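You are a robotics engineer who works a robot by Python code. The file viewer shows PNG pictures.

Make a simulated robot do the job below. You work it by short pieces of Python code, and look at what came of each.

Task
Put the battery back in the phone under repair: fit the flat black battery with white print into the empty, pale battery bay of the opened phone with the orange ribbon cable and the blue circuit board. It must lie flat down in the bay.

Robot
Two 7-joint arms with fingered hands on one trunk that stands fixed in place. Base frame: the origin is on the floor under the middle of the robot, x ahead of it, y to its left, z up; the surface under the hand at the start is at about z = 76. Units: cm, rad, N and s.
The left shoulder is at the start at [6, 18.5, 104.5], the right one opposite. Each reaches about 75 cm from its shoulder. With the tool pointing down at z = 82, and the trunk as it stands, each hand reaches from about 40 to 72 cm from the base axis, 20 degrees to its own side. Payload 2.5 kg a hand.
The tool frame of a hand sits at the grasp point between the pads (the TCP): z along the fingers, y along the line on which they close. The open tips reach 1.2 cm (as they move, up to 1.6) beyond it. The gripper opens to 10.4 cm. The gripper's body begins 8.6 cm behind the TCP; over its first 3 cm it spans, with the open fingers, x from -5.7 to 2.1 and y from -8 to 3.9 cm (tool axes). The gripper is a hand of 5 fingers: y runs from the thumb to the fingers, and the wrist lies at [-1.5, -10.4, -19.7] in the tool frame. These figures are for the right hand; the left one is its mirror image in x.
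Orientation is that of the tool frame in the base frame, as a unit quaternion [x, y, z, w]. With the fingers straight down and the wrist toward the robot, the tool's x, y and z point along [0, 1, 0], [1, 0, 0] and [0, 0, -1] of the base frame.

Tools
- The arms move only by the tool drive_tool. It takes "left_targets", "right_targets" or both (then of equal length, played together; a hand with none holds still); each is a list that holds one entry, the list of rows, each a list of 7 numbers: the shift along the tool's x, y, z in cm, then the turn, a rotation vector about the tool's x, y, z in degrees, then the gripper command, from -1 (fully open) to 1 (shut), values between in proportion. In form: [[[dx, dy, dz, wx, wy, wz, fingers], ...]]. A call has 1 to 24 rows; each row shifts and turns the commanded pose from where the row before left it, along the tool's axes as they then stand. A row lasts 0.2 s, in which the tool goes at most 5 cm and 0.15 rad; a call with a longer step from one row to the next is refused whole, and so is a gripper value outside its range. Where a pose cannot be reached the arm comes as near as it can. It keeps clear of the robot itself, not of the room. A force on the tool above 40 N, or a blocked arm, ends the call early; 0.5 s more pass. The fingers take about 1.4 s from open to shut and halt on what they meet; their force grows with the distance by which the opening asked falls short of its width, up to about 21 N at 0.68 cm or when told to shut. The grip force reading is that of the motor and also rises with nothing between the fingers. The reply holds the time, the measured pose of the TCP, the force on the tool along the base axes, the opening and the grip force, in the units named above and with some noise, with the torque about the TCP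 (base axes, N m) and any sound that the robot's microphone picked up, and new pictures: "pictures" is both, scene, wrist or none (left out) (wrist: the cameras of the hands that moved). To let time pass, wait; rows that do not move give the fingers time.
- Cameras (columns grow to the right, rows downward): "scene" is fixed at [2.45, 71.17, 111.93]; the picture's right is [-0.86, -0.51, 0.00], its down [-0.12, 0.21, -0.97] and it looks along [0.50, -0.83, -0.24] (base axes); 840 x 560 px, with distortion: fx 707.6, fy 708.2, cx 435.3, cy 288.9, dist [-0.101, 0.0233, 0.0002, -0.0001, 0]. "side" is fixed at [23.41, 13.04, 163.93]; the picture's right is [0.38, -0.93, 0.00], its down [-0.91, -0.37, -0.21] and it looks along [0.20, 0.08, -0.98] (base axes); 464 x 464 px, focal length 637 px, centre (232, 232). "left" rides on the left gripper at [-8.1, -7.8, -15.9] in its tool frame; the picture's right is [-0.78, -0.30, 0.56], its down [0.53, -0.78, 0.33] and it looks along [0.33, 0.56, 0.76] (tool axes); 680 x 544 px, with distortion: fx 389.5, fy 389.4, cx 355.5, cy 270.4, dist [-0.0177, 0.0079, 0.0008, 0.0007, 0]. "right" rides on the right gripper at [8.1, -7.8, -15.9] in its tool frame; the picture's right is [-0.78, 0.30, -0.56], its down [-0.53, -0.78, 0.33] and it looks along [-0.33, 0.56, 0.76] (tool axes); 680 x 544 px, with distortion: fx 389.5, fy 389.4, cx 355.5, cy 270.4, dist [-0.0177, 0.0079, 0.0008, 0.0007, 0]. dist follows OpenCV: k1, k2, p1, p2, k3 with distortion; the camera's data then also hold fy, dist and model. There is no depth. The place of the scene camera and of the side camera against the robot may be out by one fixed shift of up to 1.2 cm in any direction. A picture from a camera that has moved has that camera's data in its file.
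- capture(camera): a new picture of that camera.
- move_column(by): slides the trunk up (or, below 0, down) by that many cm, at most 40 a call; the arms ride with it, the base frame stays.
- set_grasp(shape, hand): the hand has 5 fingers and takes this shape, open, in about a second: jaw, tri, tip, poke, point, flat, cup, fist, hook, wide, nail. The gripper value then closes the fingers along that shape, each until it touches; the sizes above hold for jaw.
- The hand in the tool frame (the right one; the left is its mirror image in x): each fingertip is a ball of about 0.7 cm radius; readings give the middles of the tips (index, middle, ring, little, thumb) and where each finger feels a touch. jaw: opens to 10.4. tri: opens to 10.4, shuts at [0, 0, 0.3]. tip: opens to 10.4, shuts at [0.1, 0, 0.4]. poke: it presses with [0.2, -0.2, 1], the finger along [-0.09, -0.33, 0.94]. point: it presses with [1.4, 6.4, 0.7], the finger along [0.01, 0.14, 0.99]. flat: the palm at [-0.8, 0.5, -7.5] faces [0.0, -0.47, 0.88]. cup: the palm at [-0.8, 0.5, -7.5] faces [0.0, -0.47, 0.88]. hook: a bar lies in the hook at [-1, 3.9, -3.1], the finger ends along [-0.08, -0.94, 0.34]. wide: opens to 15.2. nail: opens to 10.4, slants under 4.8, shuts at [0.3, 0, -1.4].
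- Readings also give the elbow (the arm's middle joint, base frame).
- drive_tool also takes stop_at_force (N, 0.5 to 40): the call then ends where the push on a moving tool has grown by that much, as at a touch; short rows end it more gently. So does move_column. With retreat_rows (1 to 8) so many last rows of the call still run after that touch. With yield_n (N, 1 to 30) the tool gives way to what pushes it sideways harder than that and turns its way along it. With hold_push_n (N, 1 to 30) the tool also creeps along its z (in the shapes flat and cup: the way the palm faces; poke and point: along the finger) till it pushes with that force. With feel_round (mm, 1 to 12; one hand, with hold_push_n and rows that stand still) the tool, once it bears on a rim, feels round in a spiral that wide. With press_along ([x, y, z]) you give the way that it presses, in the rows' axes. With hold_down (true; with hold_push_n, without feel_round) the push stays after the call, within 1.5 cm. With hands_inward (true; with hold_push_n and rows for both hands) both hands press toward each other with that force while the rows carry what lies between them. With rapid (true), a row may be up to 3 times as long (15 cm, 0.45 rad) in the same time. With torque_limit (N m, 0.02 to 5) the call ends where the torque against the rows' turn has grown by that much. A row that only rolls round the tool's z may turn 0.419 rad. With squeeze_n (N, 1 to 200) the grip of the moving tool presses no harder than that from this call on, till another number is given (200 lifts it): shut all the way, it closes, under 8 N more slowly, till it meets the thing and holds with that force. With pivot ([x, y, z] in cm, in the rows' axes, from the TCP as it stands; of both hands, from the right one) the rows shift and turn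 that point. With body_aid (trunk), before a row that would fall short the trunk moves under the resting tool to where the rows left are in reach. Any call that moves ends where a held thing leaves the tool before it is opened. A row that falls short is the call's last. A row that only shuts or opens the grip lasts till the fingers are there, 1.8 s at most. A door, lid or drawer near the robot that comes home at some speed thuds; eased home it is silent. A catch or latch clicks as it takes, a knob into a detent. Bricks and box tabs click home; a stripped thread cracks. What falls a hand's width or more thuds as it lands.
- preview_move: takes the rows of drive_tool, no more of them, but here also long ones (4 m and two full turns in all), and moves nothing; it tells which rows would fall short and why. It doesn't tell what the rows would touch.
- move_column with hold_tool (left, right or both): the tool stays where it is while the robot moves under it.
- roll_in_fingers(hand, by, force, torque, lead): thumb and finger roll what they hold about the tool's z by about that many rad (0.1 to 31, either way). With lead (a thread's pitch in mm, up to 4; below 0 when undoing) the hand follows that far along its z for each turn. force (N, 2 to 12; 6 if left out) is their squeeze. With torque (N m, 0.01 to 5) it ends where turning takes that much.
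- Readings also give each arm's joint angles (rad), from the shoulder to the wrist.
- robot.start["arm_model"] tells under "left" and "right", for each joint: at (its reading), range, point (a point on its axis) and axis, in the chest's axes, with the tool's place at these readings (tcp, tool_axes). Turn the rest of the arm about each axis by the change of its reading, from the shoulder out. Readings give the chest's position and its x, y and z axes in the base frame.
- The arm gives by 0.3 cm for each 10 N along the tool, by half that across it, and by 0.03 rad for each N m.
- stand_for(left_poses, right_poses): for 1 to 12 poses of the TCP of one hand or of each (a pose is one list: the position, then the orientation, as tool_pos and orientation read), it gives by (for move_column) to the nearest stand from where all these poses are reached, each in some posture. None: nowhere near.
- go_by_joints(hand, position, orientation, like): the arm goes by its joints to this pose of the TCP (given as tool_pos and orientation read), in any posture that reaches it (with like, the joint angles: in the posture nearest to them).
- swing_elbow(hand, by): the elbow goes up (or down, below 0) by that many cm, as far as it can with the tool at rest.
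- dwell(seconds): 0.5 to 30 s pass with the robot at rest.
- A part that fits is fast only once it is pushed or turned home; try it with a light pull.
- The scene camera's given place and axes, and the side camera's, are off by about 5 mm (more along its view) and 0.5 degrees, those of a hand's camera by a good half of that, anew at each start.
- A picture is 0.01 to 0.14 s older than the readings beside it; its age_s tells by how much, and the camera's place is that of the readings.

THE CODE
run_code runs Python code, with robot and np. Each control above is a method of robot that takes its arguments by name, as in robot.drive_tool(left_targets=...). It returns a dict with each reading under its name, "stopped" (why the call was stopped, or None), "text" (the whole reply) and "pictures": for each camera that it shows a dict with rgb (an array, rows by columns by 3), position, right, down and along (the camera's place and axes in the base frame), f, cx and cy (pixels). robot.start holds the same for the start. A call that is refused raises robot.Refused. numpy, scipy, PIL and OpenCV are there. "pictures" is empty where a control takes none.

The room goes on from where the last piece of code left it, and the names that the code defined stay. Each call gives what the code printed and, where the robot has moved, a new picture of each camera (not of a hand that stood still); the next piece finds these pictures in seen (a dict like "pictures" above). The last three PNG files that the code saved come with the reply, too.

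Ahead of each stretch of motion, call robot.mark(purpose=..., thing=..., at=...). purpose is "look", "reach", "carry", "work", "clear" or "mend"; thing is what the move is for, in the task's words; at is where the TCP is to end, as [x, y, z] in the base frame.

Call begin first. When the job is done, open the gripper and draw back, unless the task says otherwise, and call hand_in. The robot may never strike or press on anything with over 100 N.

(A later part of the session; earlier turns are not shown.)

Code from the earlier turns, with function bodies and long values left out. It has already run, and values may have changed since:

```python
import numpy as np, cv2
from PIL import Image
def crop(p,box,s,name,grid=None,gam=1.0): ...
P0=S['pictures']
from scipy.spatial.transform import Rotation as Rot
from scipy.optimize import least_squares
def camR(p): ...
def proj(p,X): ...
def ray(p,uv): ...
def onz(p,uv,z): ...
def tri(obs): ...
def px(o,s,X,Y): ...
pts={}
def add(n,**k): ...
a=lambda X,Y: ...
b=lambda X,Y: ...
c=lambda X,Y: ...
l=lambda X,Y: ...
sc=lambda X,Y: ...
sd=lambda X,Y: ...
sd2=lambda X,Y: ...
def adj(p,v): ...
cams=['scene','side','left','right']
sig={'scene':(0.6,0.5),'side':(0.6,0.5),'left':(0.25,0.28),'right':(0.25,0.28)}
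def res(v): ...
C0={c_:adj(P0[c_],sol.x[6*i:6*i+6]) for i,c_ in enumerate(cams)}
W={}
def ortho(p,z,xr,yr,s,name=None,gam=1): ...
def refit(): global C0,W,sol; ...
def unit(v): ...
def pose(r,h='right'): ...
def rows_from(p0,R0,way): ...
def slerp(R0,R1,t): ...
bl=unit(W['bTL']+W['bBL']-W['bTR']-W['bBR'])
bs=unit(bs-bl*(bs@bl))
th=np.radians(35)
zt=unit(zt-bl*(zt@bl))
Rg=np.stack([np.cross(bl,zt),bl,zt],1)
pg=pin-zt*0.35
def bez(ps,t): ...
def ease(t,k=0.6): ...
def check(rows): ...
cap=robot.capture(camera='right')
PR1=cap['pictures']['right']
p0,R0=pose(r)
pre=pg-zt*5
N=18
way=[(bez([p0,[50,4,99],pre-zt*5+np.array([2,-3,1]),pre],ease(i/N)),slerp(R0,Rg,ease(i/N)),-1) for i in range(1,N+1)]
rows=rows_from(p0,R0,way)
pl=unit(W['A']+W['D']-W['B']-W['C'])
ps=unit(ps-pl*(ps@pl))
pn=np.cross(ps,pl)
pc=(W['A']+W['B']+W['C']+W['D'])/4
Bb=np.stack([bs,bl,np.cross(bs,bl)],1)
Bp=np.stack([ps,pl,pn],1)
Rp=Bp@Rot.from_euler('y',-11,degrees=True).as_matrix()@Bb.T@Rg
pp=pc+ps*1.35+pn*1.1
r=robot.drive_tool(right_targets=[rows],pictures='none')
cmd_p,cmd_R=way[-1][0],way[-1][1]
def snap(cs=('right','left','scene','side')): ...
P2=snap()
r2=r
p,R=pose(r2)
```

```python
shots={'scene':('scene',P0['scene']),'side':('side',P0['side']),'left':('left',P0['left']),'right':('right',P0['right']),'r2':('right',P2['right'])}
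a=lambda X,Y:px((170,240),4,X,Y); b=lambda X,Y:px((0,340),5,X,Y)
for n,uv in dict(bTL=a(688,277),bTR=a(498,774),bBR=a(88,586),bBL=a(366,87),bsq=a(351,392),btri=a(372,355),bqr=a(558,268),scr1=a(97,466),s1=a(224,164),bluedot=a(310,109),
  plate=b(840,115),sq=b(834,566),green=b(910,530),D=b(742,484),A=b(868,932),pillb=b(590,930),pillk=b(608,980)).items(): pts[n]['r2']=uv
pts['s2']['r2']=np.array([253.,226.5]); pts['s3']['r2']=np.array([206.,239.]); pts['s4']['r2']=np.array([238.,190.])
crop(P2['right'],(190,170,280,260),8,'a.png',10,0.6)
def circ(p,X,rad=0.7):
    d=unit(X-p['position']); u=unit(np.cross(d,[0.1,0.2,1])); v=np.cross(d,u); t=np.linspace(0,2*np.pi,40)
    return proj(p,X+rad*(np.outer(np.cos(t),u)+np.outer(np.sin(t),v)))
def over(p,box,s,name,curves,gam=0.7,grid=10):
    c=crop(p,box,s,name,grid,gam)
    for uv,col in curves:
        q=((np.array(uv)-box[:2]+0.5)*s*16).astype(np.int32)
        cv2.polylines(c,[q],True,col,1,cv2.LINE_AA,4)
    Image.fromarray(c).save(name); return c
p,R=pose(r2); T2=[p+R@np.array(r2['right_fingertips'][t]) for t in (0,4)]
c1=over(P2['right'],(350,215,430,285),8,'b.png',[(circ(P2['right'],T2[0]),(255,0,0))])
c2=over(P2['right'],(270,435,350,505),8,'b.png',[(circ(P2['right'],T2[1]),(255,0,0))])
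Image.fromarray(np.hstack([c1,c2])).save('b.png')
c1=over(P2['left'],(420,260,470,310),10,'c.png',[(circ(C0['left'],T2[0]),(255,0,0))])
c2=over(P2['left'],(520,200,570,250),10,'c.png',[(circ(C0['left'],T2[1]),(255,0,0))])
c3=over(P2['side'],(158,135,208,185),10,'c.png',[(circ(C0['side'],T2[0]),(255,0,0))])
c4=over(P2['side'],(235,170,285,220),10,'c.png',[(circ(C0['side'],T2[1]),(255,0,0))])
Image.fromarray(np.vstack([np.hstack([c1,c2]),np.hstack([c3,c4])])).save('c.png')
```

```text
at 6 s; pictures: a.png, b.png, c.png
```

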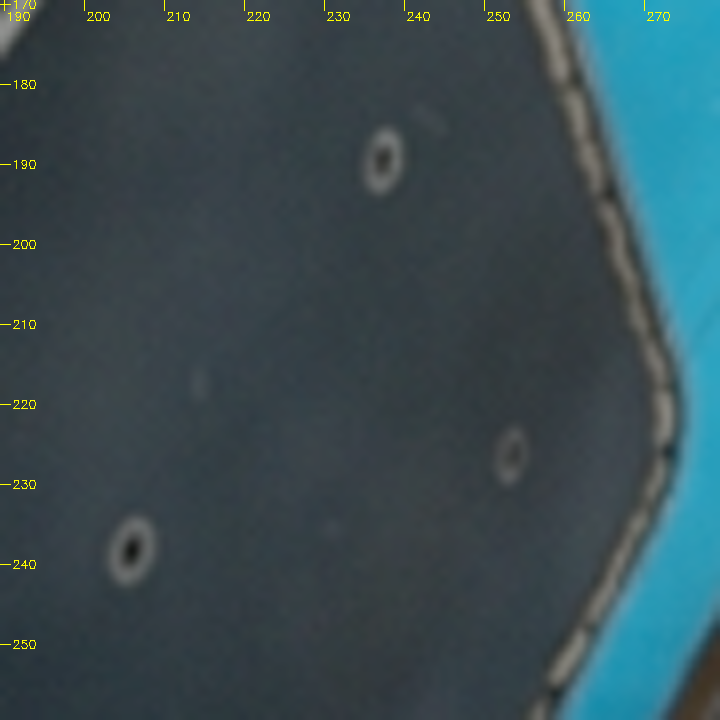

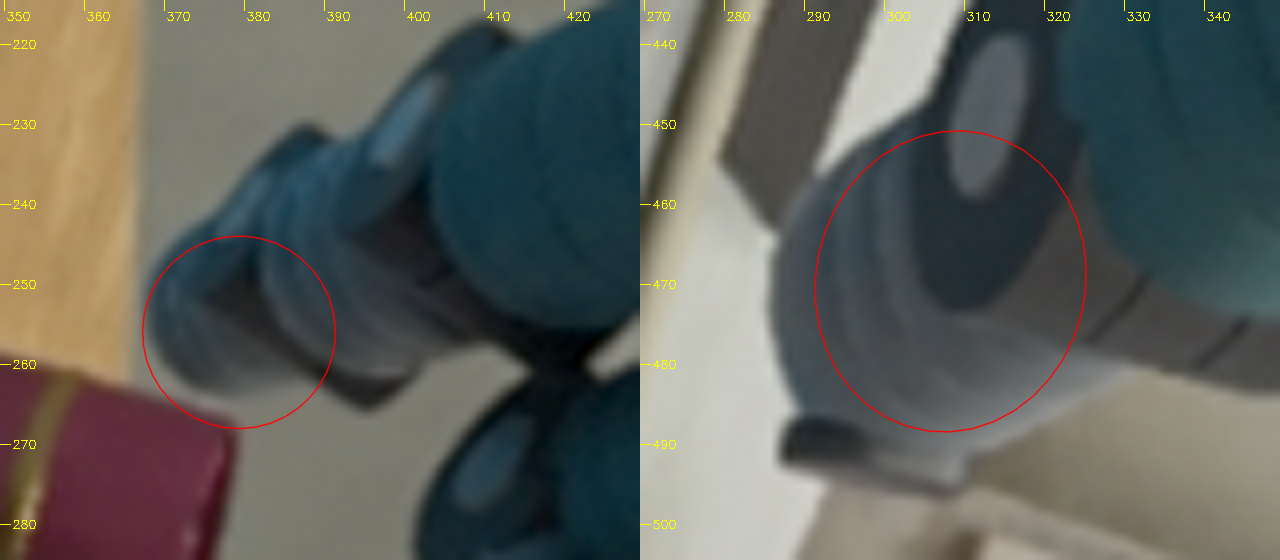

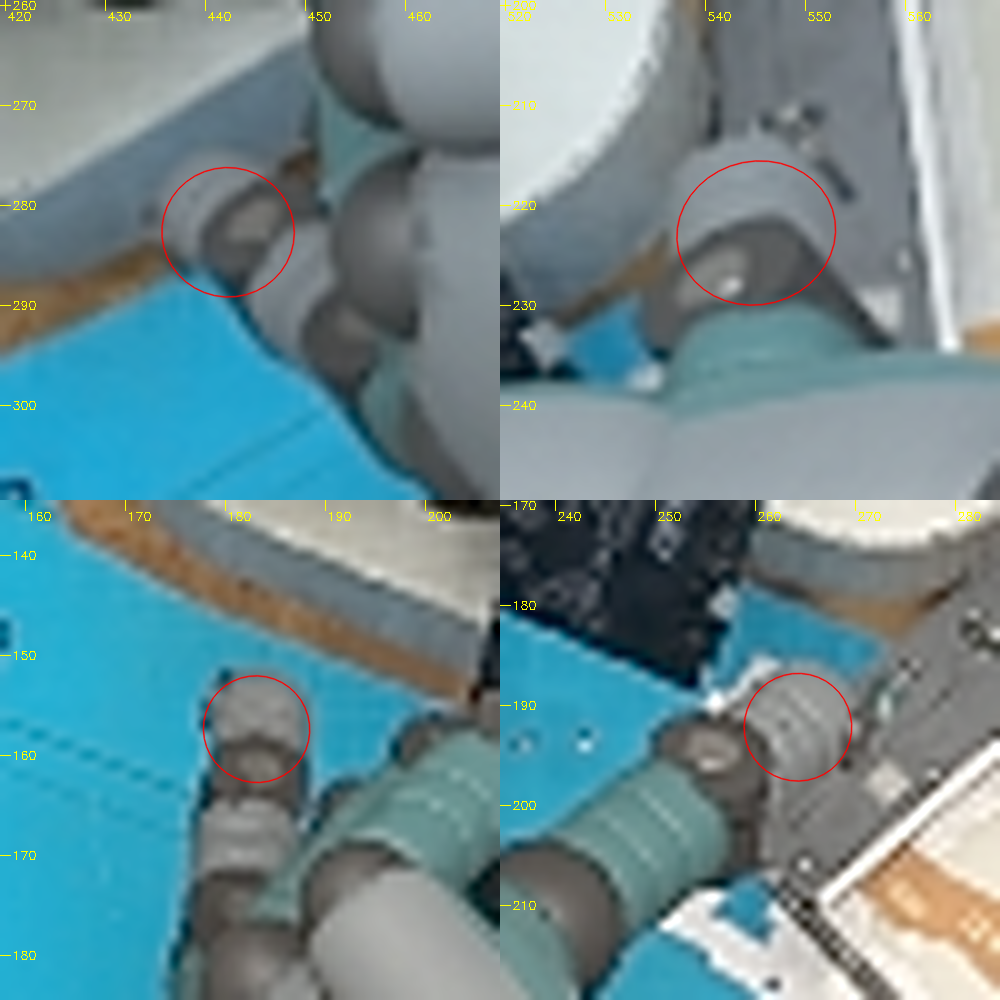

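```python
pts['s2']['r2']=np.array([253.3,226.4]); pts['s3']['r2']=np.array([205.9,238.3]); pts['s4']['r2']=np.array([237.3,189.5])
shots['l2']=('left',P2['left'])
known=[(T2[0],{'r2':(379,252.8),'l2':(441.3,280.6),'side':(183.1,156.5),'scene':(254.5,432)}),
       (T2[1],{'r2':(305.5,470.5),'l2':(544.5,221.0),'side':(264.3,191.8)})]
def adjc(p,v):
    R=camR(p); q=dict(p); q['position']=p['position']+R.T@v[:3]
    R2=Rot.from_rotvec(v[3:]).as_matrix().T@R
    q['right'],q['down'],q['along']=R2; return q
def BA(verbose=True):
    global CAL,CS,W
    names=list(pts); sn=list(shots); mv=[s for s in sn if shots[s][0] in('left','right')]
    X0=np.array([tri([(shots[s][1],uv) for s,uv in pts[n].items()])[0] for n in names])
    o=24+6*len(mv)
    def cs(v):
        C={}
        for s in sn:
            c_,p=shots[s]; i=cams.index(c_); w=v[6*i:6*i+6].copy()
            if s in mv: j=mv.index(s); w=w+v[24+6*j:30+6*j]
            C[s]=adjc(p,w)
        return C
    def res(v):
        C=cs(v); X=v[o:].reshape(-1,3); out=[]
        for i,c_ in enumerate(cams): out+=[v[6*i:6*i+3]/sig[c_][0],np.degrees(v[6*i+3:6*i+6])/sig[c_][1]]
        for j in range(len(mv)): out+=[v[24+6*j:27+6*j]/0.04,np.degrees(v[27+6*j:30+6*j])/0.08]
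        for s in sn:
            idx=[k for k,n in enumerate(names) if s in pts[n]]
            if idx: out.append(((proj(C[s],X[idx])-np.array([pts[names[k]][s] for k in idx]))/0.5).ravel())
        for x,ob in known:
            for s,uv in ob.items():
                d=np.linalg.norm(x-C[s]['position']); out.append((proj(C[s],x)[0]-uv)/(0.09*C[s]['f']/d+0.3))
        return np.concatenate(out)
    so=least_squares(res,np.r_[np.zeros(o),X0.ravel()],loss='soft_l1',x_scale='jac',max_nfev=40)
    CS=cs(so.x); CAL={c_:so.x[6*i:6*i+6] for i,c_ in enumerate(cams)}
    W={n:x for n,x in zip(names,so.x[o:].reshape(-1,3))}
    for c_ in cams: print(c_,CAL[c_][:3].round(2),np.degrees(CAL[c_][3:]).round(2))
    if verbose:
        for n in names: print(n,W[n].round(2),{s:float(np.abs(proj(CS[s],W[n])[0]-uv).max().round(1)) for s,uv in pts[n].items()})
        for x,ob in known: print({s:(proj(CS[s],x)[0]-uv).round(1) for s,uv in ob.items()})
BA()
bl=unit(W['bTL']+W['bBL']-W['bTR']-W['bBR']); bs=W['bTL']+W['bTR']-W['bBL']-W['bBR']; bs=unit(bs-bl*(bs@bl)); bn=np.cross(bl,bs)
bc=(W['bTL']+W['bBL']+W['bTR']+W['bBR'])/4
print(bl,bs,bn,bc,[((W[n]-bc)@np.stack([bs,bl,bn],1)).round(2) for n in ['bTL','bTR','bBR','bBL','bsq','btri','bqr']])
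crop(P2['right'],(180,365,310,450),9,'a.png',10,0.5);
```

```text
scene [ 0.16  0.02 -0.38] [-0.09 -0.09 -0.7 ]
side [ 0.22  0.12 -0.02] [-0.02  0.05 -0.21]
left [-0.2   0.03 -0.29] [0.02 0.03 0.01]
right [0.04 0.16 0.42] [-0.02 -0.11  0.05]
bTL [51.24 27.29 81.63] {'scene': 0.3, 'left': 0.6, 'side': 0.2, 'r2': 0.2}
bTR [51.04 19.19 81.62] {'scene': 0.6, 'left': 0.1, 'side': 0.8, 'r2': 0.1}
bBR [47.9  19.28 76.5 ] {'scene': 0.1, 'left': 0.2, 'side': 0.1, 'r2': 0.1}
bBL [48.15 27.41 76.49] {'scene': 0.7, 'left': 0.2, 'side': 0.4, 'r2': 0.2}
bsq [48.92 23.01 78.13] {'scene': 0.1, 'left': 0.0, 'side': 0.4, 'r2': 0.1}
btri [48.93 23.62 78.17] {'scene': 0.1, 'left': 0.1, 'side': 0.1, 'r2': 0.1}
bqr [50.1  26.29 79.88] {'scene': 0.2, 'left': 0.2, 'side': 0.3, 'r2': 0.2}
scr1 [46.64 20.42 76.46] {'scene': 0.2, 'left': 0.1, 'side': 0.2, 'r2': 0.2}
bluedot [46.21 25.74 76.85] {'scene': 0.1, 'left': 0.2, 'side': 0.1, 'r2': 0.0}
A [51.64 13.39 77.4 ] {'scene': 0.5, 'left': 0.3, 'side': 0.2, 'r2': 0.1}
B [47.63  5.43 77.76] {'scene': 0.0, 'left': 0.1, 'side': 0.5, 'right': 0.1}
C [41.45  8.55 77.28] {'scene': 0.1, 'left': 0.1, 'side': 0.6}
D [45.51 16.51 77.05] {'scene': 0.2, 'left': 0.3, 'side': 0.1, 'r2': 0.1}
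sq [47.47 16.21 77.19] {'scene': 0.1, 'left': 0.1, 'side': 0.1, 'r2': 0.0}
pillk [47.89 12.89 76.93] {'scene': 0.1, 'left': 0.2, 'side': 0.2, 'r2': 0.1}
pillb [47.13 13.26 76.95] {'scene': 0.3, 'left': 0.1, 'side': 0.3, 'r2': 0.1}
rect [46.1  10.08 77.08] {'scene': 0.0, 'left': 0.0, 'side': 0.0}
patch [48.55 10.42 77.13] {'scene': 0.1, 'left': 0.1, 'side': 0.1}
green [48.59 16.72 77.18] {'scene': 0.0, 'left': 0.4, 'side': 0.3, 'r2': 0.2}
s1 [44.98 23.99 76.84] {'scene': 0.1, 'left': 0.1, 'side': 0.2, 'r2': 0.2}
s2 [44.59 27.34 76.85] {'scene': 0.2, 'left': 0.1, 'side': 0.0, 'r2': 0.1}
s3 [41.69 24.1  76.85] {'scene': 0.2, 'left': 0.1, 'side': 0.1, 'r2': 0.1}
s4 [41.64 27.1  76.85] {'scene': 0.1, 'left': 0.2, 'side': 0.1, 'r2': 0.0}
plate [44.91 19.38 76.45] {'scene': 0.3, 'left': 0.3, 'side': 0.2, 'r2': 0.2}
knobL [50.19 28.95 92.59] {'scene': 0.0, 'left': 0.1, 'side': 0.1}
knobR [50.14 27.57 92.6 ] {'scene': 0.1, 'left': 0.1, 'side': 0.1}
ylabel [52.52 23.38 88.22] {'scene': 0.1, 'left': 0.1, 'side': 0.1}
poletop [ 54.82  23.68 108.76] {'scene': 0.1, 'left': 0.1, 'side': 0.2}
lens [52.91 28.7  82.1 ] {'scene': 1.2, 'left': 0.2, 'side': 1.0}
tube [54.41 31.71 82.76] {'scene': 0.1, 'left': 0.1}
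coin [53.32 19.59 79.67] {'left': 0.3, 'side': 0.3}
glue [61.77 12.22 89.98] {'left': 0.0, 'side': 0.0}
pink [46.97 -0.28 76.43] {'right': 0.0, 'side': 0.0}
oval [44.49 -1.65 76.37] {'right': 0.2, 'side': 0.1, 'scene': 0.2}
p1 [49.37  1.47 76.07] {'right': 0.0, 'side': 0.0}
p2 [45.9  -3.8  76.41] {'right': 0.1, 'side': 0.2}
p3 [38.64  0.84 76.19] {'right': 0.0, 'side': 0.1}
cam [46.31  4.66 77.58] {'right': 0.1, 'side': 0.2, 'left': 0.1}
red [43.65  3.02 77.63] {'right': 0.0, 'side': 0.0, 'scene': 0.0}
beige [42.68  3.78 77.57] {'right': 0.0, 'side': 0.2, 'scene': 0.3}
yd [46.89  5.37 77.61] {'right': 0.0, 'side': 0.1, 'left': 0.0}
{'r2': array([ 0.6, -0.3]), 'l2': array([-0.1,  0.4]), 'side': array([ 0.4, -0.3]), 'scene': array([0.8, 0.2])}
{'r2': array([ 1.3, -0.4]), 'l2': array([-0.3, -0.2]), 'side': array([ 0.1, -0.8])}
[ 2.77454820e-02  9.99615013e-01 -1.16079321e-04] [ 0.51865614 -0.01429664  0.85486339] [ 0.85453262 -0.0237788  -0.51885313] [49.58140035 23.29355594 79.06138287] [array([ 3.  ,  4.04, -0.01]), array([ 3.  , -4.06,  0.01]), array([-3.  , -4.06, -0.01]), array([-3.  ,  4.08,  0.01]), array([-1.14, -0.3 , -0.08]), array([-1.11,  0.31, -0.1 ]), array([ 0.92,  3.01, -0.05])]
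at 6 s; pictures: a.png
```

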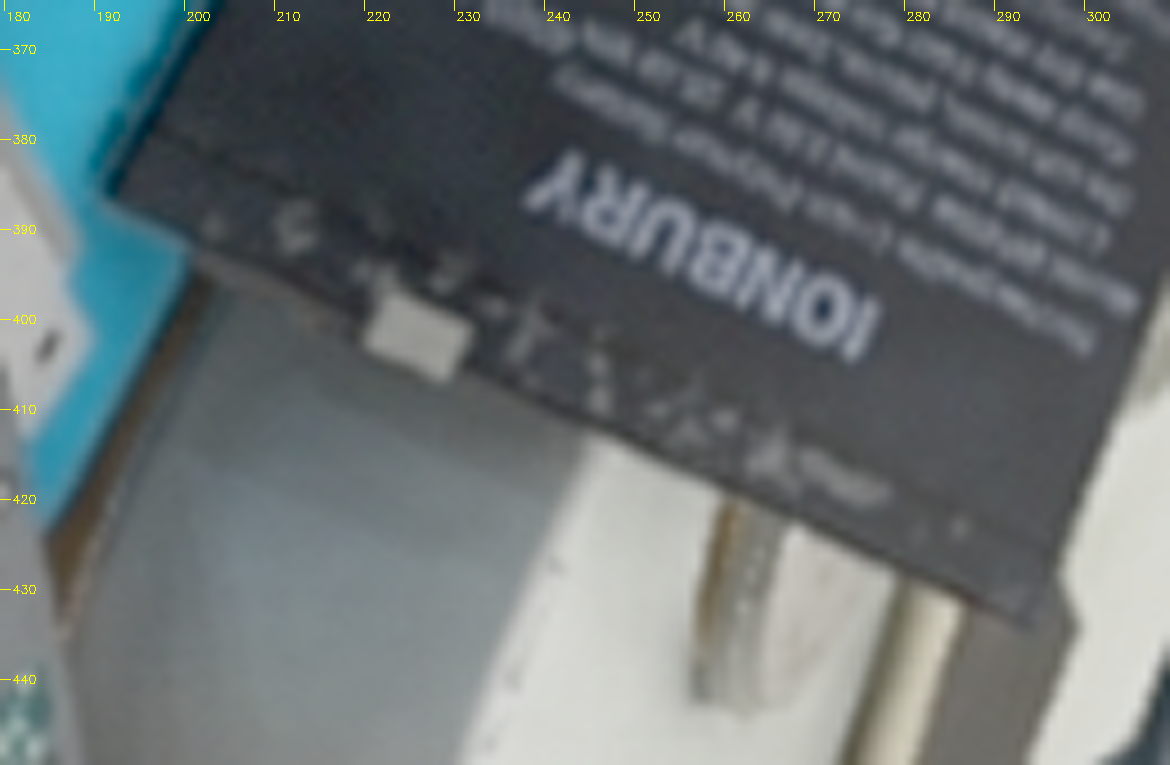

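```python
ims=[ortho(CS[s],79.1,(48,56),(14,33),30) for s in ('side','left','scene','r2')]
Image.fromarray(np.vstack([np.hstack(ims[:2]),np.hstack(ims[2:])])).save('a.png')
pin=bc+bs*1.4+bn*0.12
p,R=pose(r2)
fw=unit(np.cross(bl,[0,0,1])); zt=fw*np.cos(th)-np.array([0,0,1])*np.sin(th); zt=unit(zt-bl*(zt@bl))
Rg=np.stack([np.cross(bl,zt),bl,zt],1)
pg=pin-Rg@np.array([0.03,0,0.35])
print(pin,pg,R.T@(pg-p),Rot.from_matrix(R.T@Rg).as_rotvec(degrees=True))
ts=[0.15,0.38,0.6,0.78,0.92,1.0]
way=[(p+(pg-p)*t,slerp(R,Rg,t),-1+0.21*min(1,t*1.6)) for t in ts]
rows=rows_from(p,R,way); check(rows)
print(robot.preview_move(right_targets=[rows])['text'])
```

```text
[50.41006286 23.27068719 80.19592924] [50.14067141 23.27819063 80.42125555] [0.39172131 0.15860742 5.14753229] [-0.45622816 -0.07460951 -0.24303485]
max step 1.19 max turn 0.002 6
every row is in reach
right fingertips at the last pose, as now bent (base frame): [[50.3, 29.1, 80.3], [46.7, 23.0, 83.9], [47.0, 22.7, 85.7], [47.0, 22.5, 87.0], [50.1, 17.3, 80.4]]
at 6 s; pictures: scene, side, a.png
```

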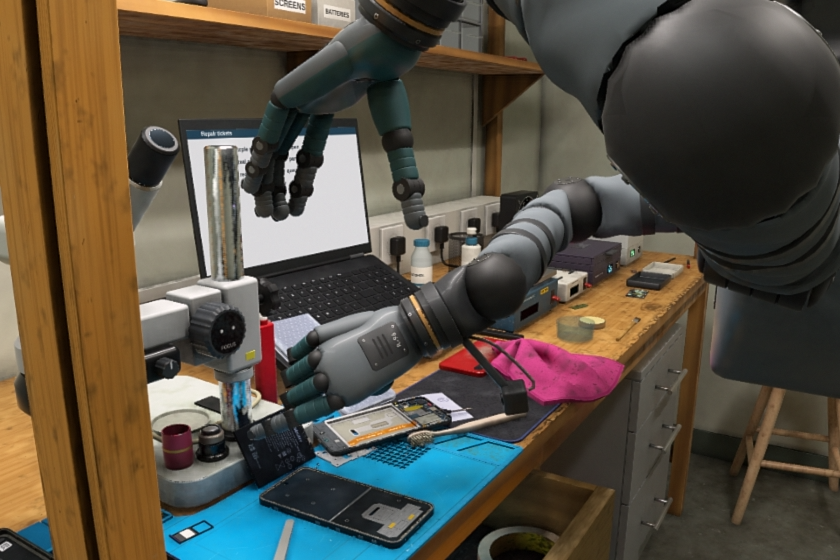

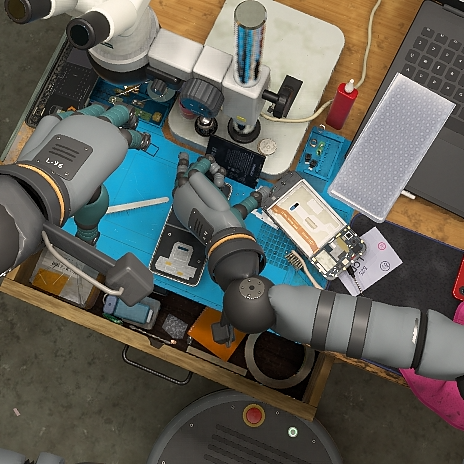

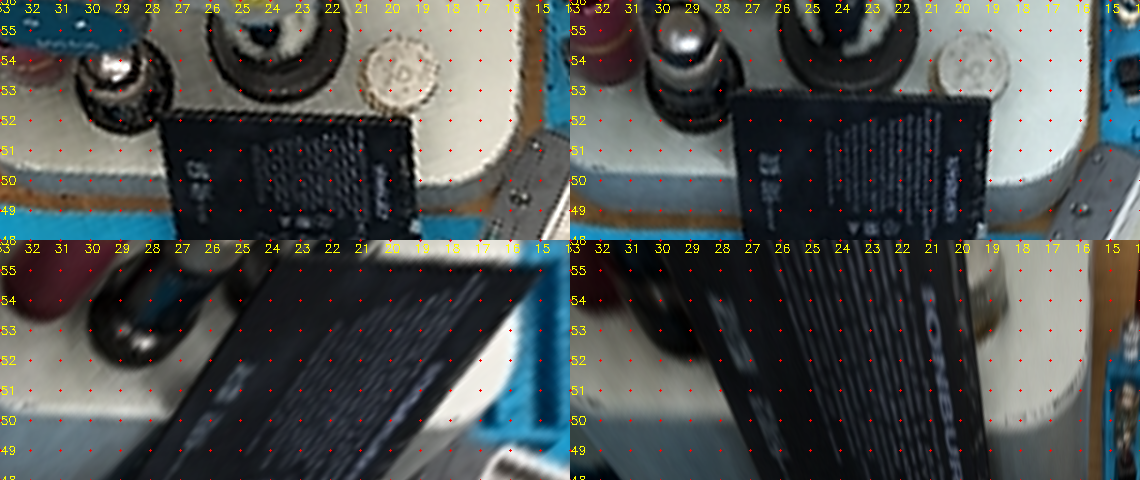

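```python
r=robot.drive_tool(right_targets=[rows],stop_at_force=5,pictures='none'); print(r['text'])
r3=r; P3=snap()
Bb=np.stack([bs,bl,bn],1)
p,R=pose(r)
for t in (0,4):
    X=p+R@np.array(r['right_fingertips'][t]); print(X.round(2),((X-bc)@Bb).round(2))
crop(P3['right'],(220,200,460,520),3.3,'a.png',20,0.6)
crop(P3['scene'],(170,300,350,495),5,'b.png',10,0.7)
crop(P3['left'],(400,160,580,320),5,'c.png',10,0.7);
```

```text
t: 8.1
left_tool_pos: [34.7, 29.74, 104.96]
left_orientation: [0.707, 0.707, -0.001, 0.0]
left_force: [0.0, -1.1, 0.1]
left_moment: [-0.01, 0.0, 0.0]
left_width: 10.35
left_finger_force: 0.0
left_shape: jaw
left_fingertips: [[-0.57, 5.81, 0.25], [1.15, 5.93, 0.34], [2.74, 5.97, 0.02], [4.28, 5.72, -1.93], [-0.03, -5.87, 0.17]]
left_joint angles: [0.202, 1.815, 0.534, 2.091, 1.801, -1.529, 0.63]
left_elbow: [6.14, 44.58, 111.85]
right_tool_pos: [50.13, 23.18, 80.46]
right_orientation: [0.012, 0.886, -0.006, 0.463]
right_force: [0.9, 0.0, -0.3]
right_moment: [0.02, -0.04, 0.04]
right_width: 9.38
right_finger_force: 0.0
right_shape: tip
right_fingertips: [[0.0, 5.36, 0.34], [-0.93, -0.4, -4.64], [-2.56, -0.71, -5.48], [-3.63, -0.85, -6.23], [0.0, -5.47, 0.34]]
right_joint angles: [1.386, -0.182, -1.801, 1.326, -2.847, 0.808, -2.871]
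right_elbow: [31.6, -11.49, 99.12]
right joints allow a turn about the tool's z of: [0.0, -0.175]
trunk travel left (down, up): [-60.0, 25.0]
chest position: [0.28, 0.31, 104.39]
chest axes: [[1.0, 0.0, -0.0031], [0.0, 1.0, -0.0026], [0.0031, 0.0026, 1.0]]
[50.55 28.53 80.27] [1.46 5.26 0.08]
[50.26 17.7  80.26] [ 1.46 -5.57  0.09]
at 8 s; pictures: scene, right, side, a.png, b.png, c.png
```

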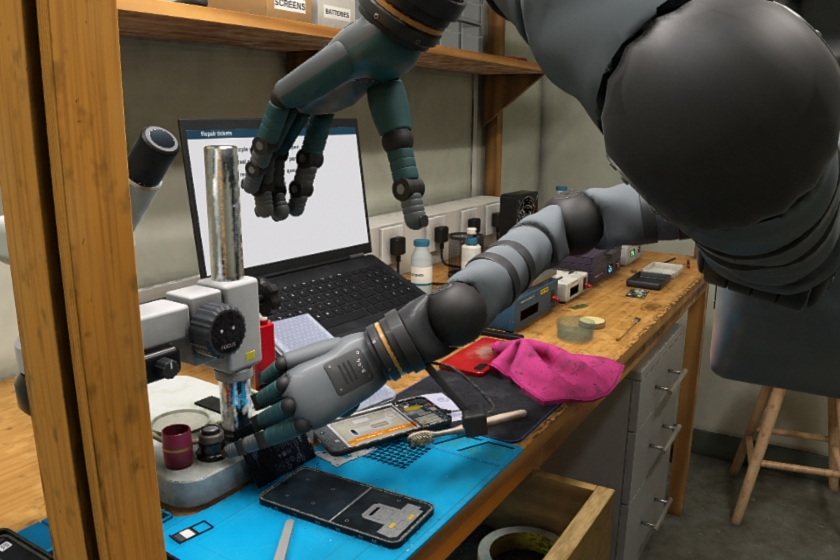

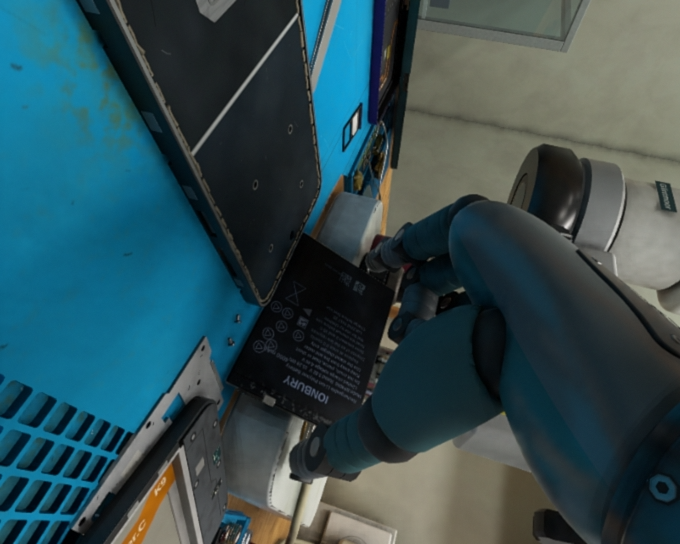

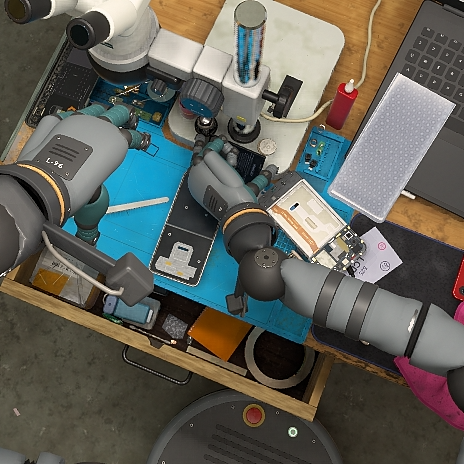

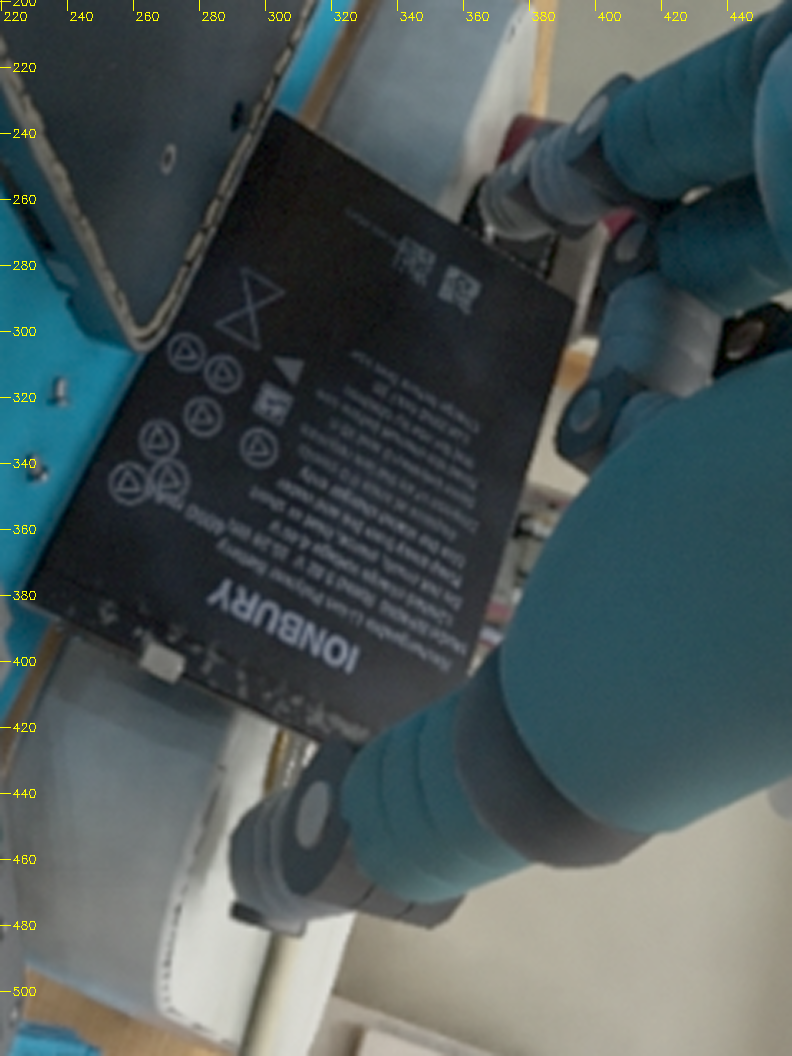

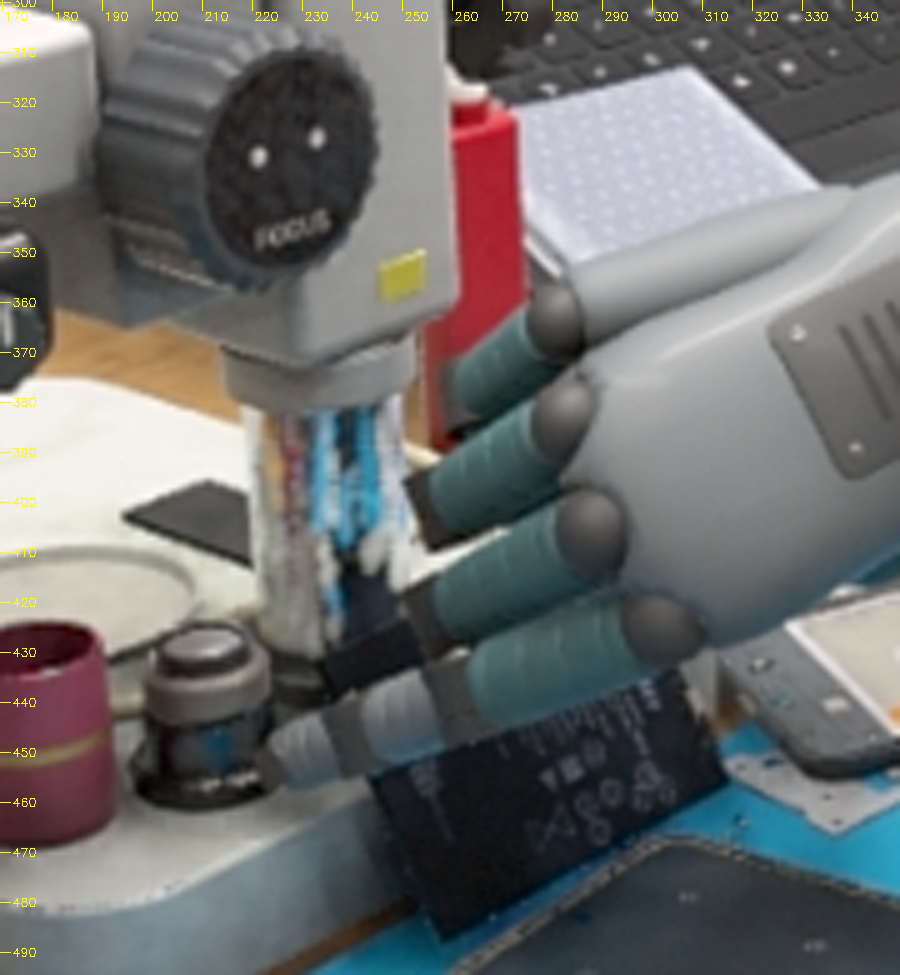

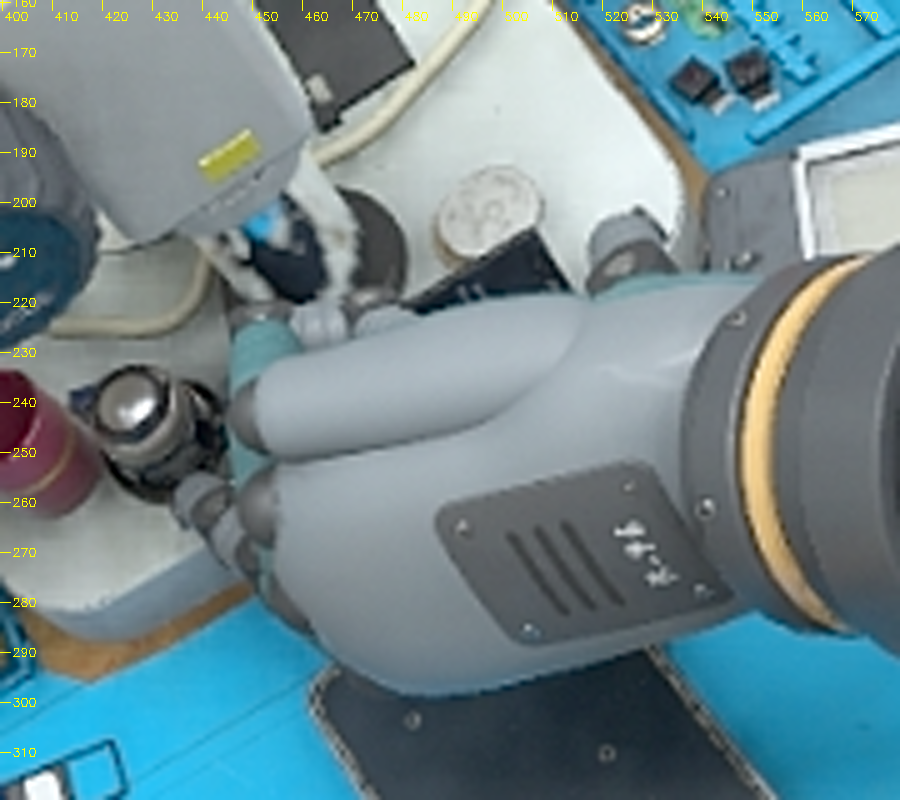

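```python
r=robot.drive_tool(right_targets=[[[0,0.06,0,0,0,0,1]]],squeeze_n=7,pictures='none'); print(r['text'])
r4=r; P4=snap(('right','scene','left'))
p,R=pose(r)
for t in (0,4):
    X=p+R@np.array(r['right_fingertips'][t]); print(X.round(2),((X-bc)@Bb).round(2))
cr=adjc(P4['right'],CAL['right'])
over(P4['right'],(220,200,460,520),3.3,'a.png',[(proj(cr,[W[n] for n in ['bTL','bTR','bBR','bBL']]),(255,0,0))],0.6,20)
crop(P4['left'],(420,180,560,300),7,'c.png',10,0.7);
```

```text
t: 9.2
left_tool_pos: [34.69, 29.74, 104.96]
left_orientation: [0.707, 0.707, -0.001, 0.0]
left_force: [0.1, -0.3, -0.6]
left_moment: [-0.02, 0.0, -0.03]
left_width: 10.35
left_finger_force: 0.0
left_shape: jaw
left_fingertips: [[-0.57, 5.81, 0.25], [1.15, 5.93, 0.34], [2.74, 5.97, 0.02], [4.28, 5.72, -1.93], [-0.03, -5.87, 0.17]]
left_joint angles: [0.202, 1.815, 0.534, 2.091, 1.801, -1.529, 0.63]
left_elbow: [6.14, 44.58, 111.85]
right_tool_pos: [50.11, 23.4, 80.44]
right_orientation: [0.012, 0.886, -0.006, 0.463]
right_force: [0.3, -0.4, -0.9]
right_moment: [0.01, 0.02, 0.0]
right_width: 8.04
right_finger_force: 7.5
right_shape: tip
right_fingertips: [[0.02, 4.8, 0.44], [-0.95, -0.35, -4.95], [-2.48, -0.67, -5.76], [-3.52, -0.83, -6.43], [0.06, -4.6, 0.27]]
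right_touch: [[0.02, 4.35, 0.4], -, -, -, [0.01, -4.07, 0.29]]
right_joint angles: [1.386, -0.183, -1.801, 1.326, -2.845, 0.81, -2.871]
right_elbow: [31.6, -11.49, 99.12]
right joints allow a turn about the tool's z of: [0.0, -0.175]
trunk travel left (down, up): [-60.0, 25.0]
chest position: [0.28, 0.31, 104.39]
chest axes: [[1.0, 0.0, -0.0031], [0.0, 1.0, -0.0026], [0.0031, 0.0026, 1.0]]
[50.59 28.19 80.17] [1.4  4.92 0.17]
[50.17 18.8  80.23] [ 1.37 -4.48  0.  ]
at 9 s; pictures: scene, right, side, a.png, c.png
```

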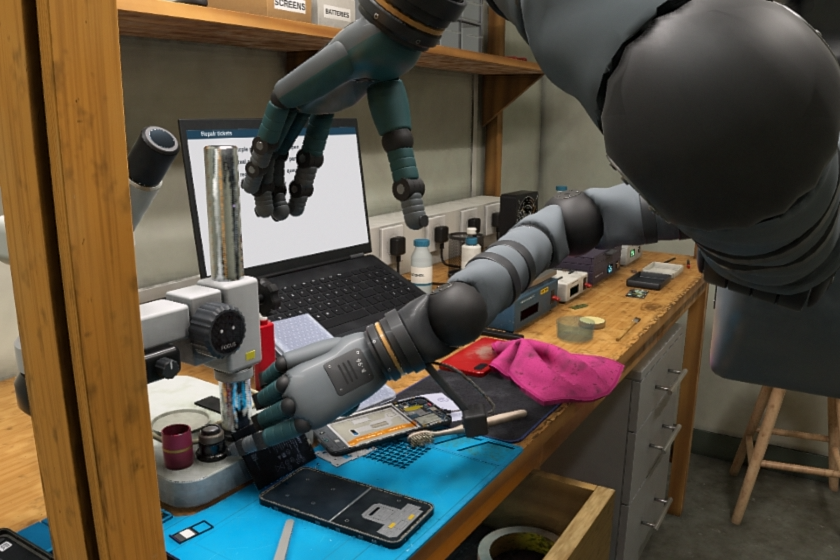

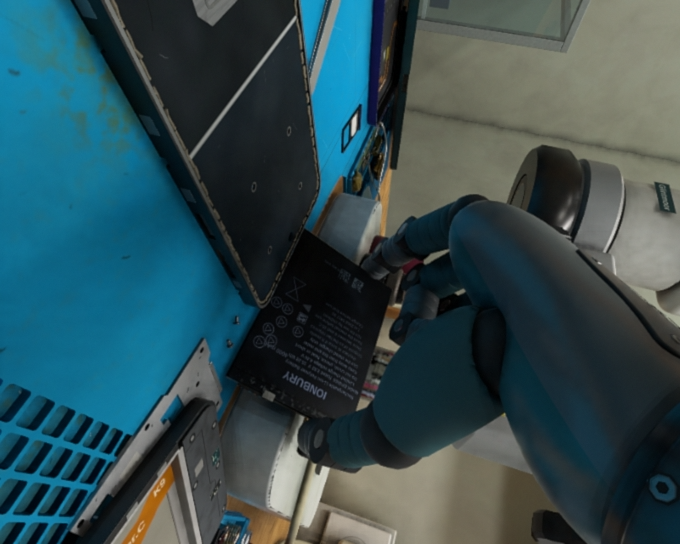

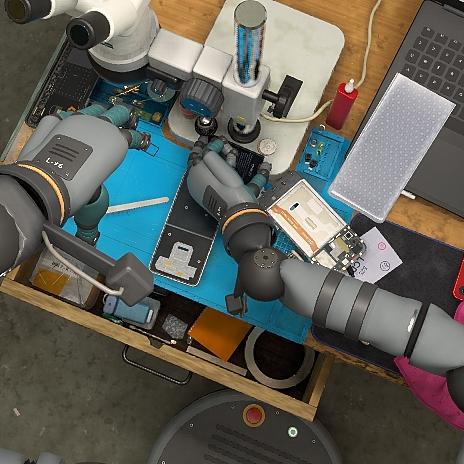

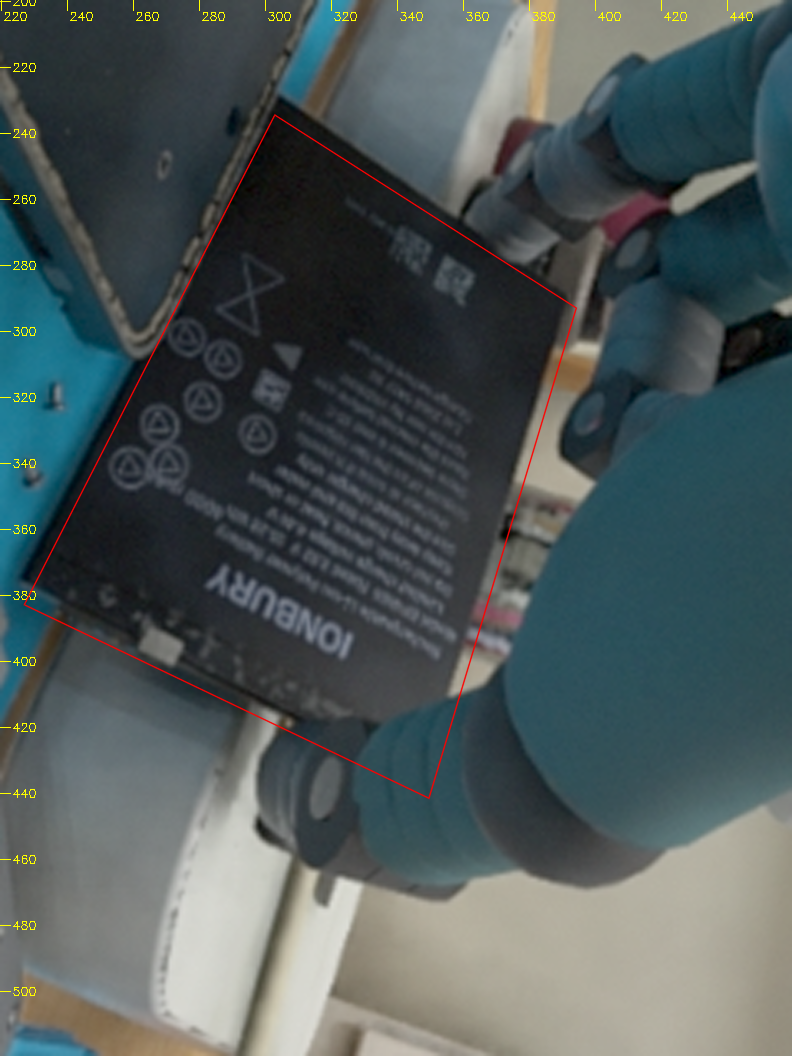

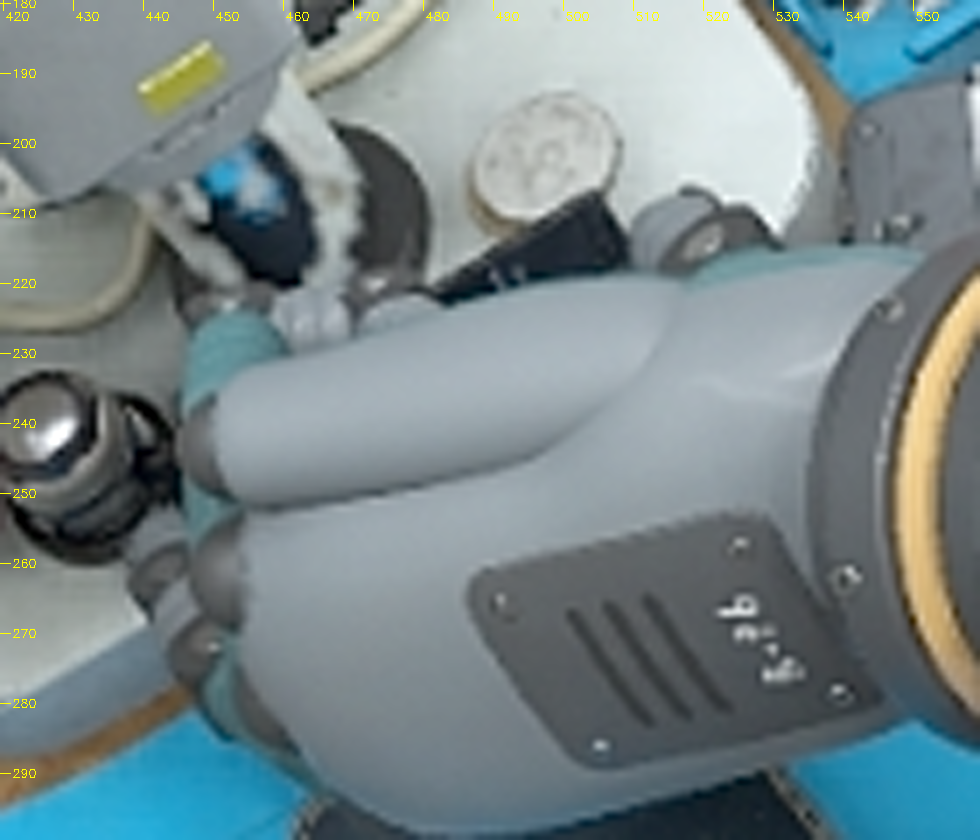

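```python
print(tri([(CS['side'],(286,97)),(CS['left'],(457,123)),(CS['scene'],(268,296)),(CS['r2'],(485,514))]))
pl=unit(W['A']+W['D']-W['B']-W['C']); ps=W['A']+W['B']-W['C']-W['D']; ps=unit(ps-pl*(ps@pl)); pn=np.cross(ps,pl); pc=(W['A']+W['B']+W['C']+W['D'])/4
Bp=np.stack([ps,pl,pn],1); Bb=np.stack([bs,bl,np.cross(bs,bl)],1)
print(Bp,pc,[((W[n]-pc)@Bp).round(2) for n in ['A','B','C','D','rect','patch','pillk','pillb','sq']])
p,R=pose(r4)
Rp=Bp@Rot.from_euler('y',-14,degrees=True).as_matrix()@Bb.T@R
hov=pc+ps*1.3+pn*1.25+np.array([-0.6,0.2,4.3])
boxes={'block':([52.3,21.3,86],[57.2,26.5,97]),'knob':([50.1,25.4,89.8],[53,31,95.4]),'pole':([53.2,22,79],[56.4,25.3,109]),'clamp':([52.6,16.3,91.5],[57,21.3,96.5]),'base':([49.9,15.7,76],[70,34,79.1]),'lefthand':([27,27,102],[43,36,125]),'table':([31,-40,70],[80,50,77.0]),'phone':([39,2,70],[52,18,77.8])}
g=np.array(np.meshgrid(np.linspace(-5.8,2.4,6),np.linspace(-8,5,8),np.linspace(-13,-3.5,7))).reshape(3,-1).T
bat=np.array([R.T@(bc+bl*0.25+bs*u+bl*v+bn*0.31-p) for u in np.linspace(-3,3,7) for v in np.linspace(-4.06,4.06,5)])
def clear(q,Q,G):
    X=q+G@Q.T
    d={k:np.linalg.norm(np.maximum(0,np.maximum(np.array(lo)-X,X-np.array(hi))),axis=1).min() for k,(lo,hi) in boxes.items()}
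    k=min(d,key=d.get); return k,round(float(d[k]),1)
N=16; way=[]
for i in range(1,N+1):
    t=ease(i/N,0.85)
    q=bez([p,p+np.array([-4.2,0,4.6]),[44.5,16,85],hov],t)
    u=np.clip((t-0.1)/0.9,0,1); u=ease(u,0.5)
    way.append((q,slerp(R,Rp,u),1))
    print(q.round(1),round(u,2),clear(q,way[-1][1],g),clear(q,way[-1][1],bat))
rows=rows_from(p,R,way); check(rows)
print(robot.preview_move(right_targets=[rows])['text'])
```

```text
(array([54.72111211, 18.76636749, 93.01549139]), [array([-1.8,  3.4]), array([ 1. , -2.8]), array([-4. , -0.2]), array([0.2, 2.8])])
[[ 0.89142937  0.45156209 -0.03801791]
 [-0.4492609   0.89162562  0.05628853]
 [ 0.05931551 -0.03309729  0.99769045]] [46.55818185 10.97025682 77.37001773] [array([ 3.45,  4.45, -0.03]), array([ 3.47, -4.47,  0.03]), array([-3.47, -4.46, -0.03]), array([-3.45,  4.48,  0.03]), array([-0.02, -0.99, -0.32]), array([ 2.01,  0.42, -0.35]), array([ 0.3 ,  2.33, -0.38]), array([-0.54,  2.32, -0.32]), array([-1.55,  5.09,  0.08])]
[49.9 23.4 80.7] 0.0 ('knob', 1.7) ('table', 0.0)
[49.5 23.3 81.1] 0.0 ('knob', 1.7) ('table', 0.0)
[48.9 23.2 81.7] 0.0 ('knob', 1.5) ('table', 0.6)
[48.3 22.9 82.3] 0.04 ('knob', 1.2) ('phone', 1.1)
[47.6 22.3 83. ] 0.1 ('knob', 1.2) ('phone', 1.3)
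[47.  21.5 83.5] 0.19 ('knob', 1.2) ('phone', 1.8)
[46.4 20.4 83.9] 0.3 ('knob', 1.2) ('phone', 2.4)
[46.1 19.  84.2] 0.43 ('knob', 2.3) ('phone', 2.9)
[45.8 17.6 84.3] 0.56 ('block', 2.2) ('phone', 3.4)
[45.8 16.1 84.2] 0.68 ('block', 2.3) ('phone', 3.6)
[45.9 14.7 84.1] 0.79 ('clamp', 1.8) ('phone', 3.8)
[46.1 13.4 83.8] 0.87 ('clamp', 1.4) ('phone', 3.7)
[46.4 12.3 83.5] 0.93 ('clamp', 1.1) ('phone', 3.6)
[46.7 11.5 83.3] 0.97 ('clamp', 1.6) ('phone', 3.4)
[46.9 10.9 83.1] 0.99 ('clamp', 2.0) ('phone', 3.3)
[47.1 10.7 83. ] 1.0 ('clamp', 2.1) ('phone', 3.2)
max step 1.49 max turn 0.111 16
every row is in reach
right fingertips at the last pose, as now bent (base frame): [[49.3, 14.8, 82.5], [46.7, 10.5, 88.0], [47.8, 9.7, 89.3], [48.6, 9.2, 90.1], [45.1, 6.4, 82.9]]
at 9 s; pictures: scene, side
```

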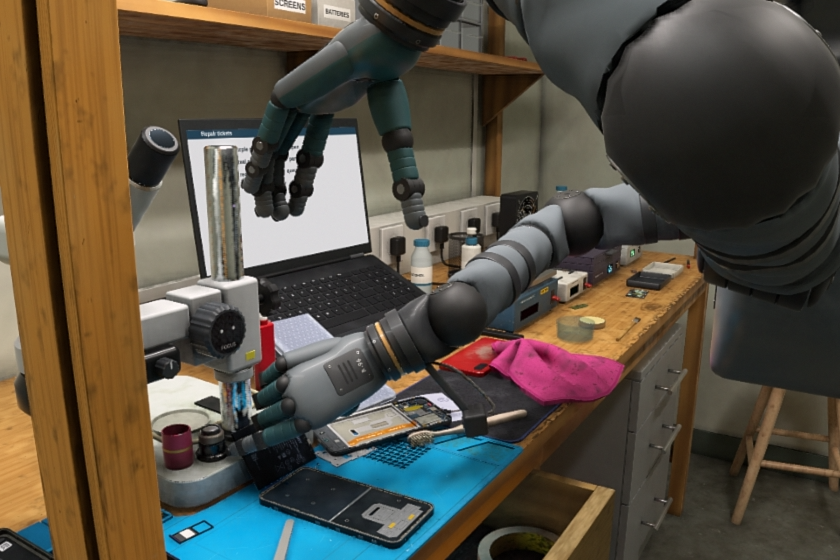

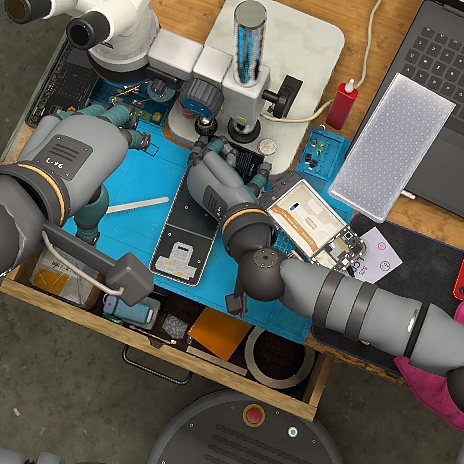

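```python
hov=pc+ps*1.3+pn*1.25+np.array([-0.9,0.3,4.0])
N=17; way=[]
for i in range(1,N+1):
    t=ease(i/N,0.85)
    q=bez([p,p+np.array([-5.0,0,4.8]),[43.2,15,84.6],hov],t)
    u=np.clip((t-0.12)/0.88,0,1); u=ease(u,0.5)
    way.append((q,slerp(R,Rp,u),1))
print([clear(w[0],w[1],g)[1] for w in way],[clear(w[0],w[1],bat)[1] for w in way])
rows=rows_from(p,R,way); check(rows)
pv=robot.preview_move(right_targets=[rows])['text']; print(pv)
assert pv.startswith('every row is in reach')
robot.mark(purpose='carry',thing='black battery',at=list(map(float,pc+ps*1.3+pn*1.1)))
r=robot.drive_tool(right_targets=[rows],pictures='none'); print(r['text'])
r5=r; P5=snap()
crop(P5['right'],(140,180,460,520),3.2,'a.png',20,0.7)
crop(P5['scene'],(280,330,470,475),6,'b.png',10,0.8)
crop(P5['left'],(500,100,680,280),5,'c.png',10,0.8);
```

```text
[1.8, 1.8, 1.6, 1.5, 1.7, 1.9, 2.0, 2.4, 3.4, 3.0, 3.1, 2.4, 1.9, 1.7, 1.9, 2.1, 2.1] [0.0, 0.0, 0.5, 1.1, 1.1, 1.6, 2.1, 2.6, 3.0, 3.3, 3.4, 3.5, 3.4, 3.2, 3.1, 2.9, 2.9]
max step 1.43 max turn 0.106 17
every row is in reach
right fingertips at the last pose, as now bent (base frame): [[49.0, 14.9, 82.2], [46.4, 10.6, 87.7], [47.5, 9.8, 89.0], [48.3, 9.3, 89.8], [44.8, 6.5, 82.6]]
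t: 13.0
left_tool_pos: [34.7, 29.73, 104.97]
left_orientation: [0.707, 0.707, -0.001, 0.0]
left_force: [0.5, -0.1, -0.4]
left_moment: [0.01, -0.01, 0.0]
left_width: 10.35
left_finger_force: 0.1
left_shape: jaw
left_fingertips: [[-0.57, 5.81, 0.25], [1.15, 5.93, 0.34], [2.74, 5.97, 0.02], [4.28, 5.72, -1.93], [-0.03, -5.87, 0.17]]
left_joint angles: [0.209, 1.78, 0.52, 2.117, 1.772, -1.536, 0.639]
left_elbow: [6.31, 44.75, 112.14]
right_tool_pos: [46.79, 10.7, 82.63]
right_orientation: [0.225, 0.967, -0.042, 0.114]
right_force: [1.1, 0.3, -1.6]
right_moment: [0.01, -0.01, 0.01]
right_width: 7.76
right_finger_force: 7.6
right_shape: tip
right_fingertips: [[0.08, 4.74, 0.4], [-0.91, -0.27, -5.84], [-2.54, -0.35, -6.48], [-3.68, -0.57, -6.94], [-0.08, -4.62, 0.33]]
right_touch: [[0.15, 4.27, 0.23], -, -, -, [-0.06, -3.94, 0.24]]
right_joint angles: [1.499, 0.195, -1.581, 1.593, -2.063, 1.023, -2.812]
right_elbow: [32.87, -21.86, 103.4]
right joints allow a turn about the tool's z of: [1.745, 0.0]
trunk travel left (down, up): [-60.0, 25.0]
chest position: [0.32, 0.22, 105.26]
chest axes: [[1.0, 0.0, -0.0032], [0.0, 1.0, -0.0019], [0.0032, 0.0019, 1.0]]
at 13 s; pictures: scene, right, side, a.png, b.png, c.png
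```

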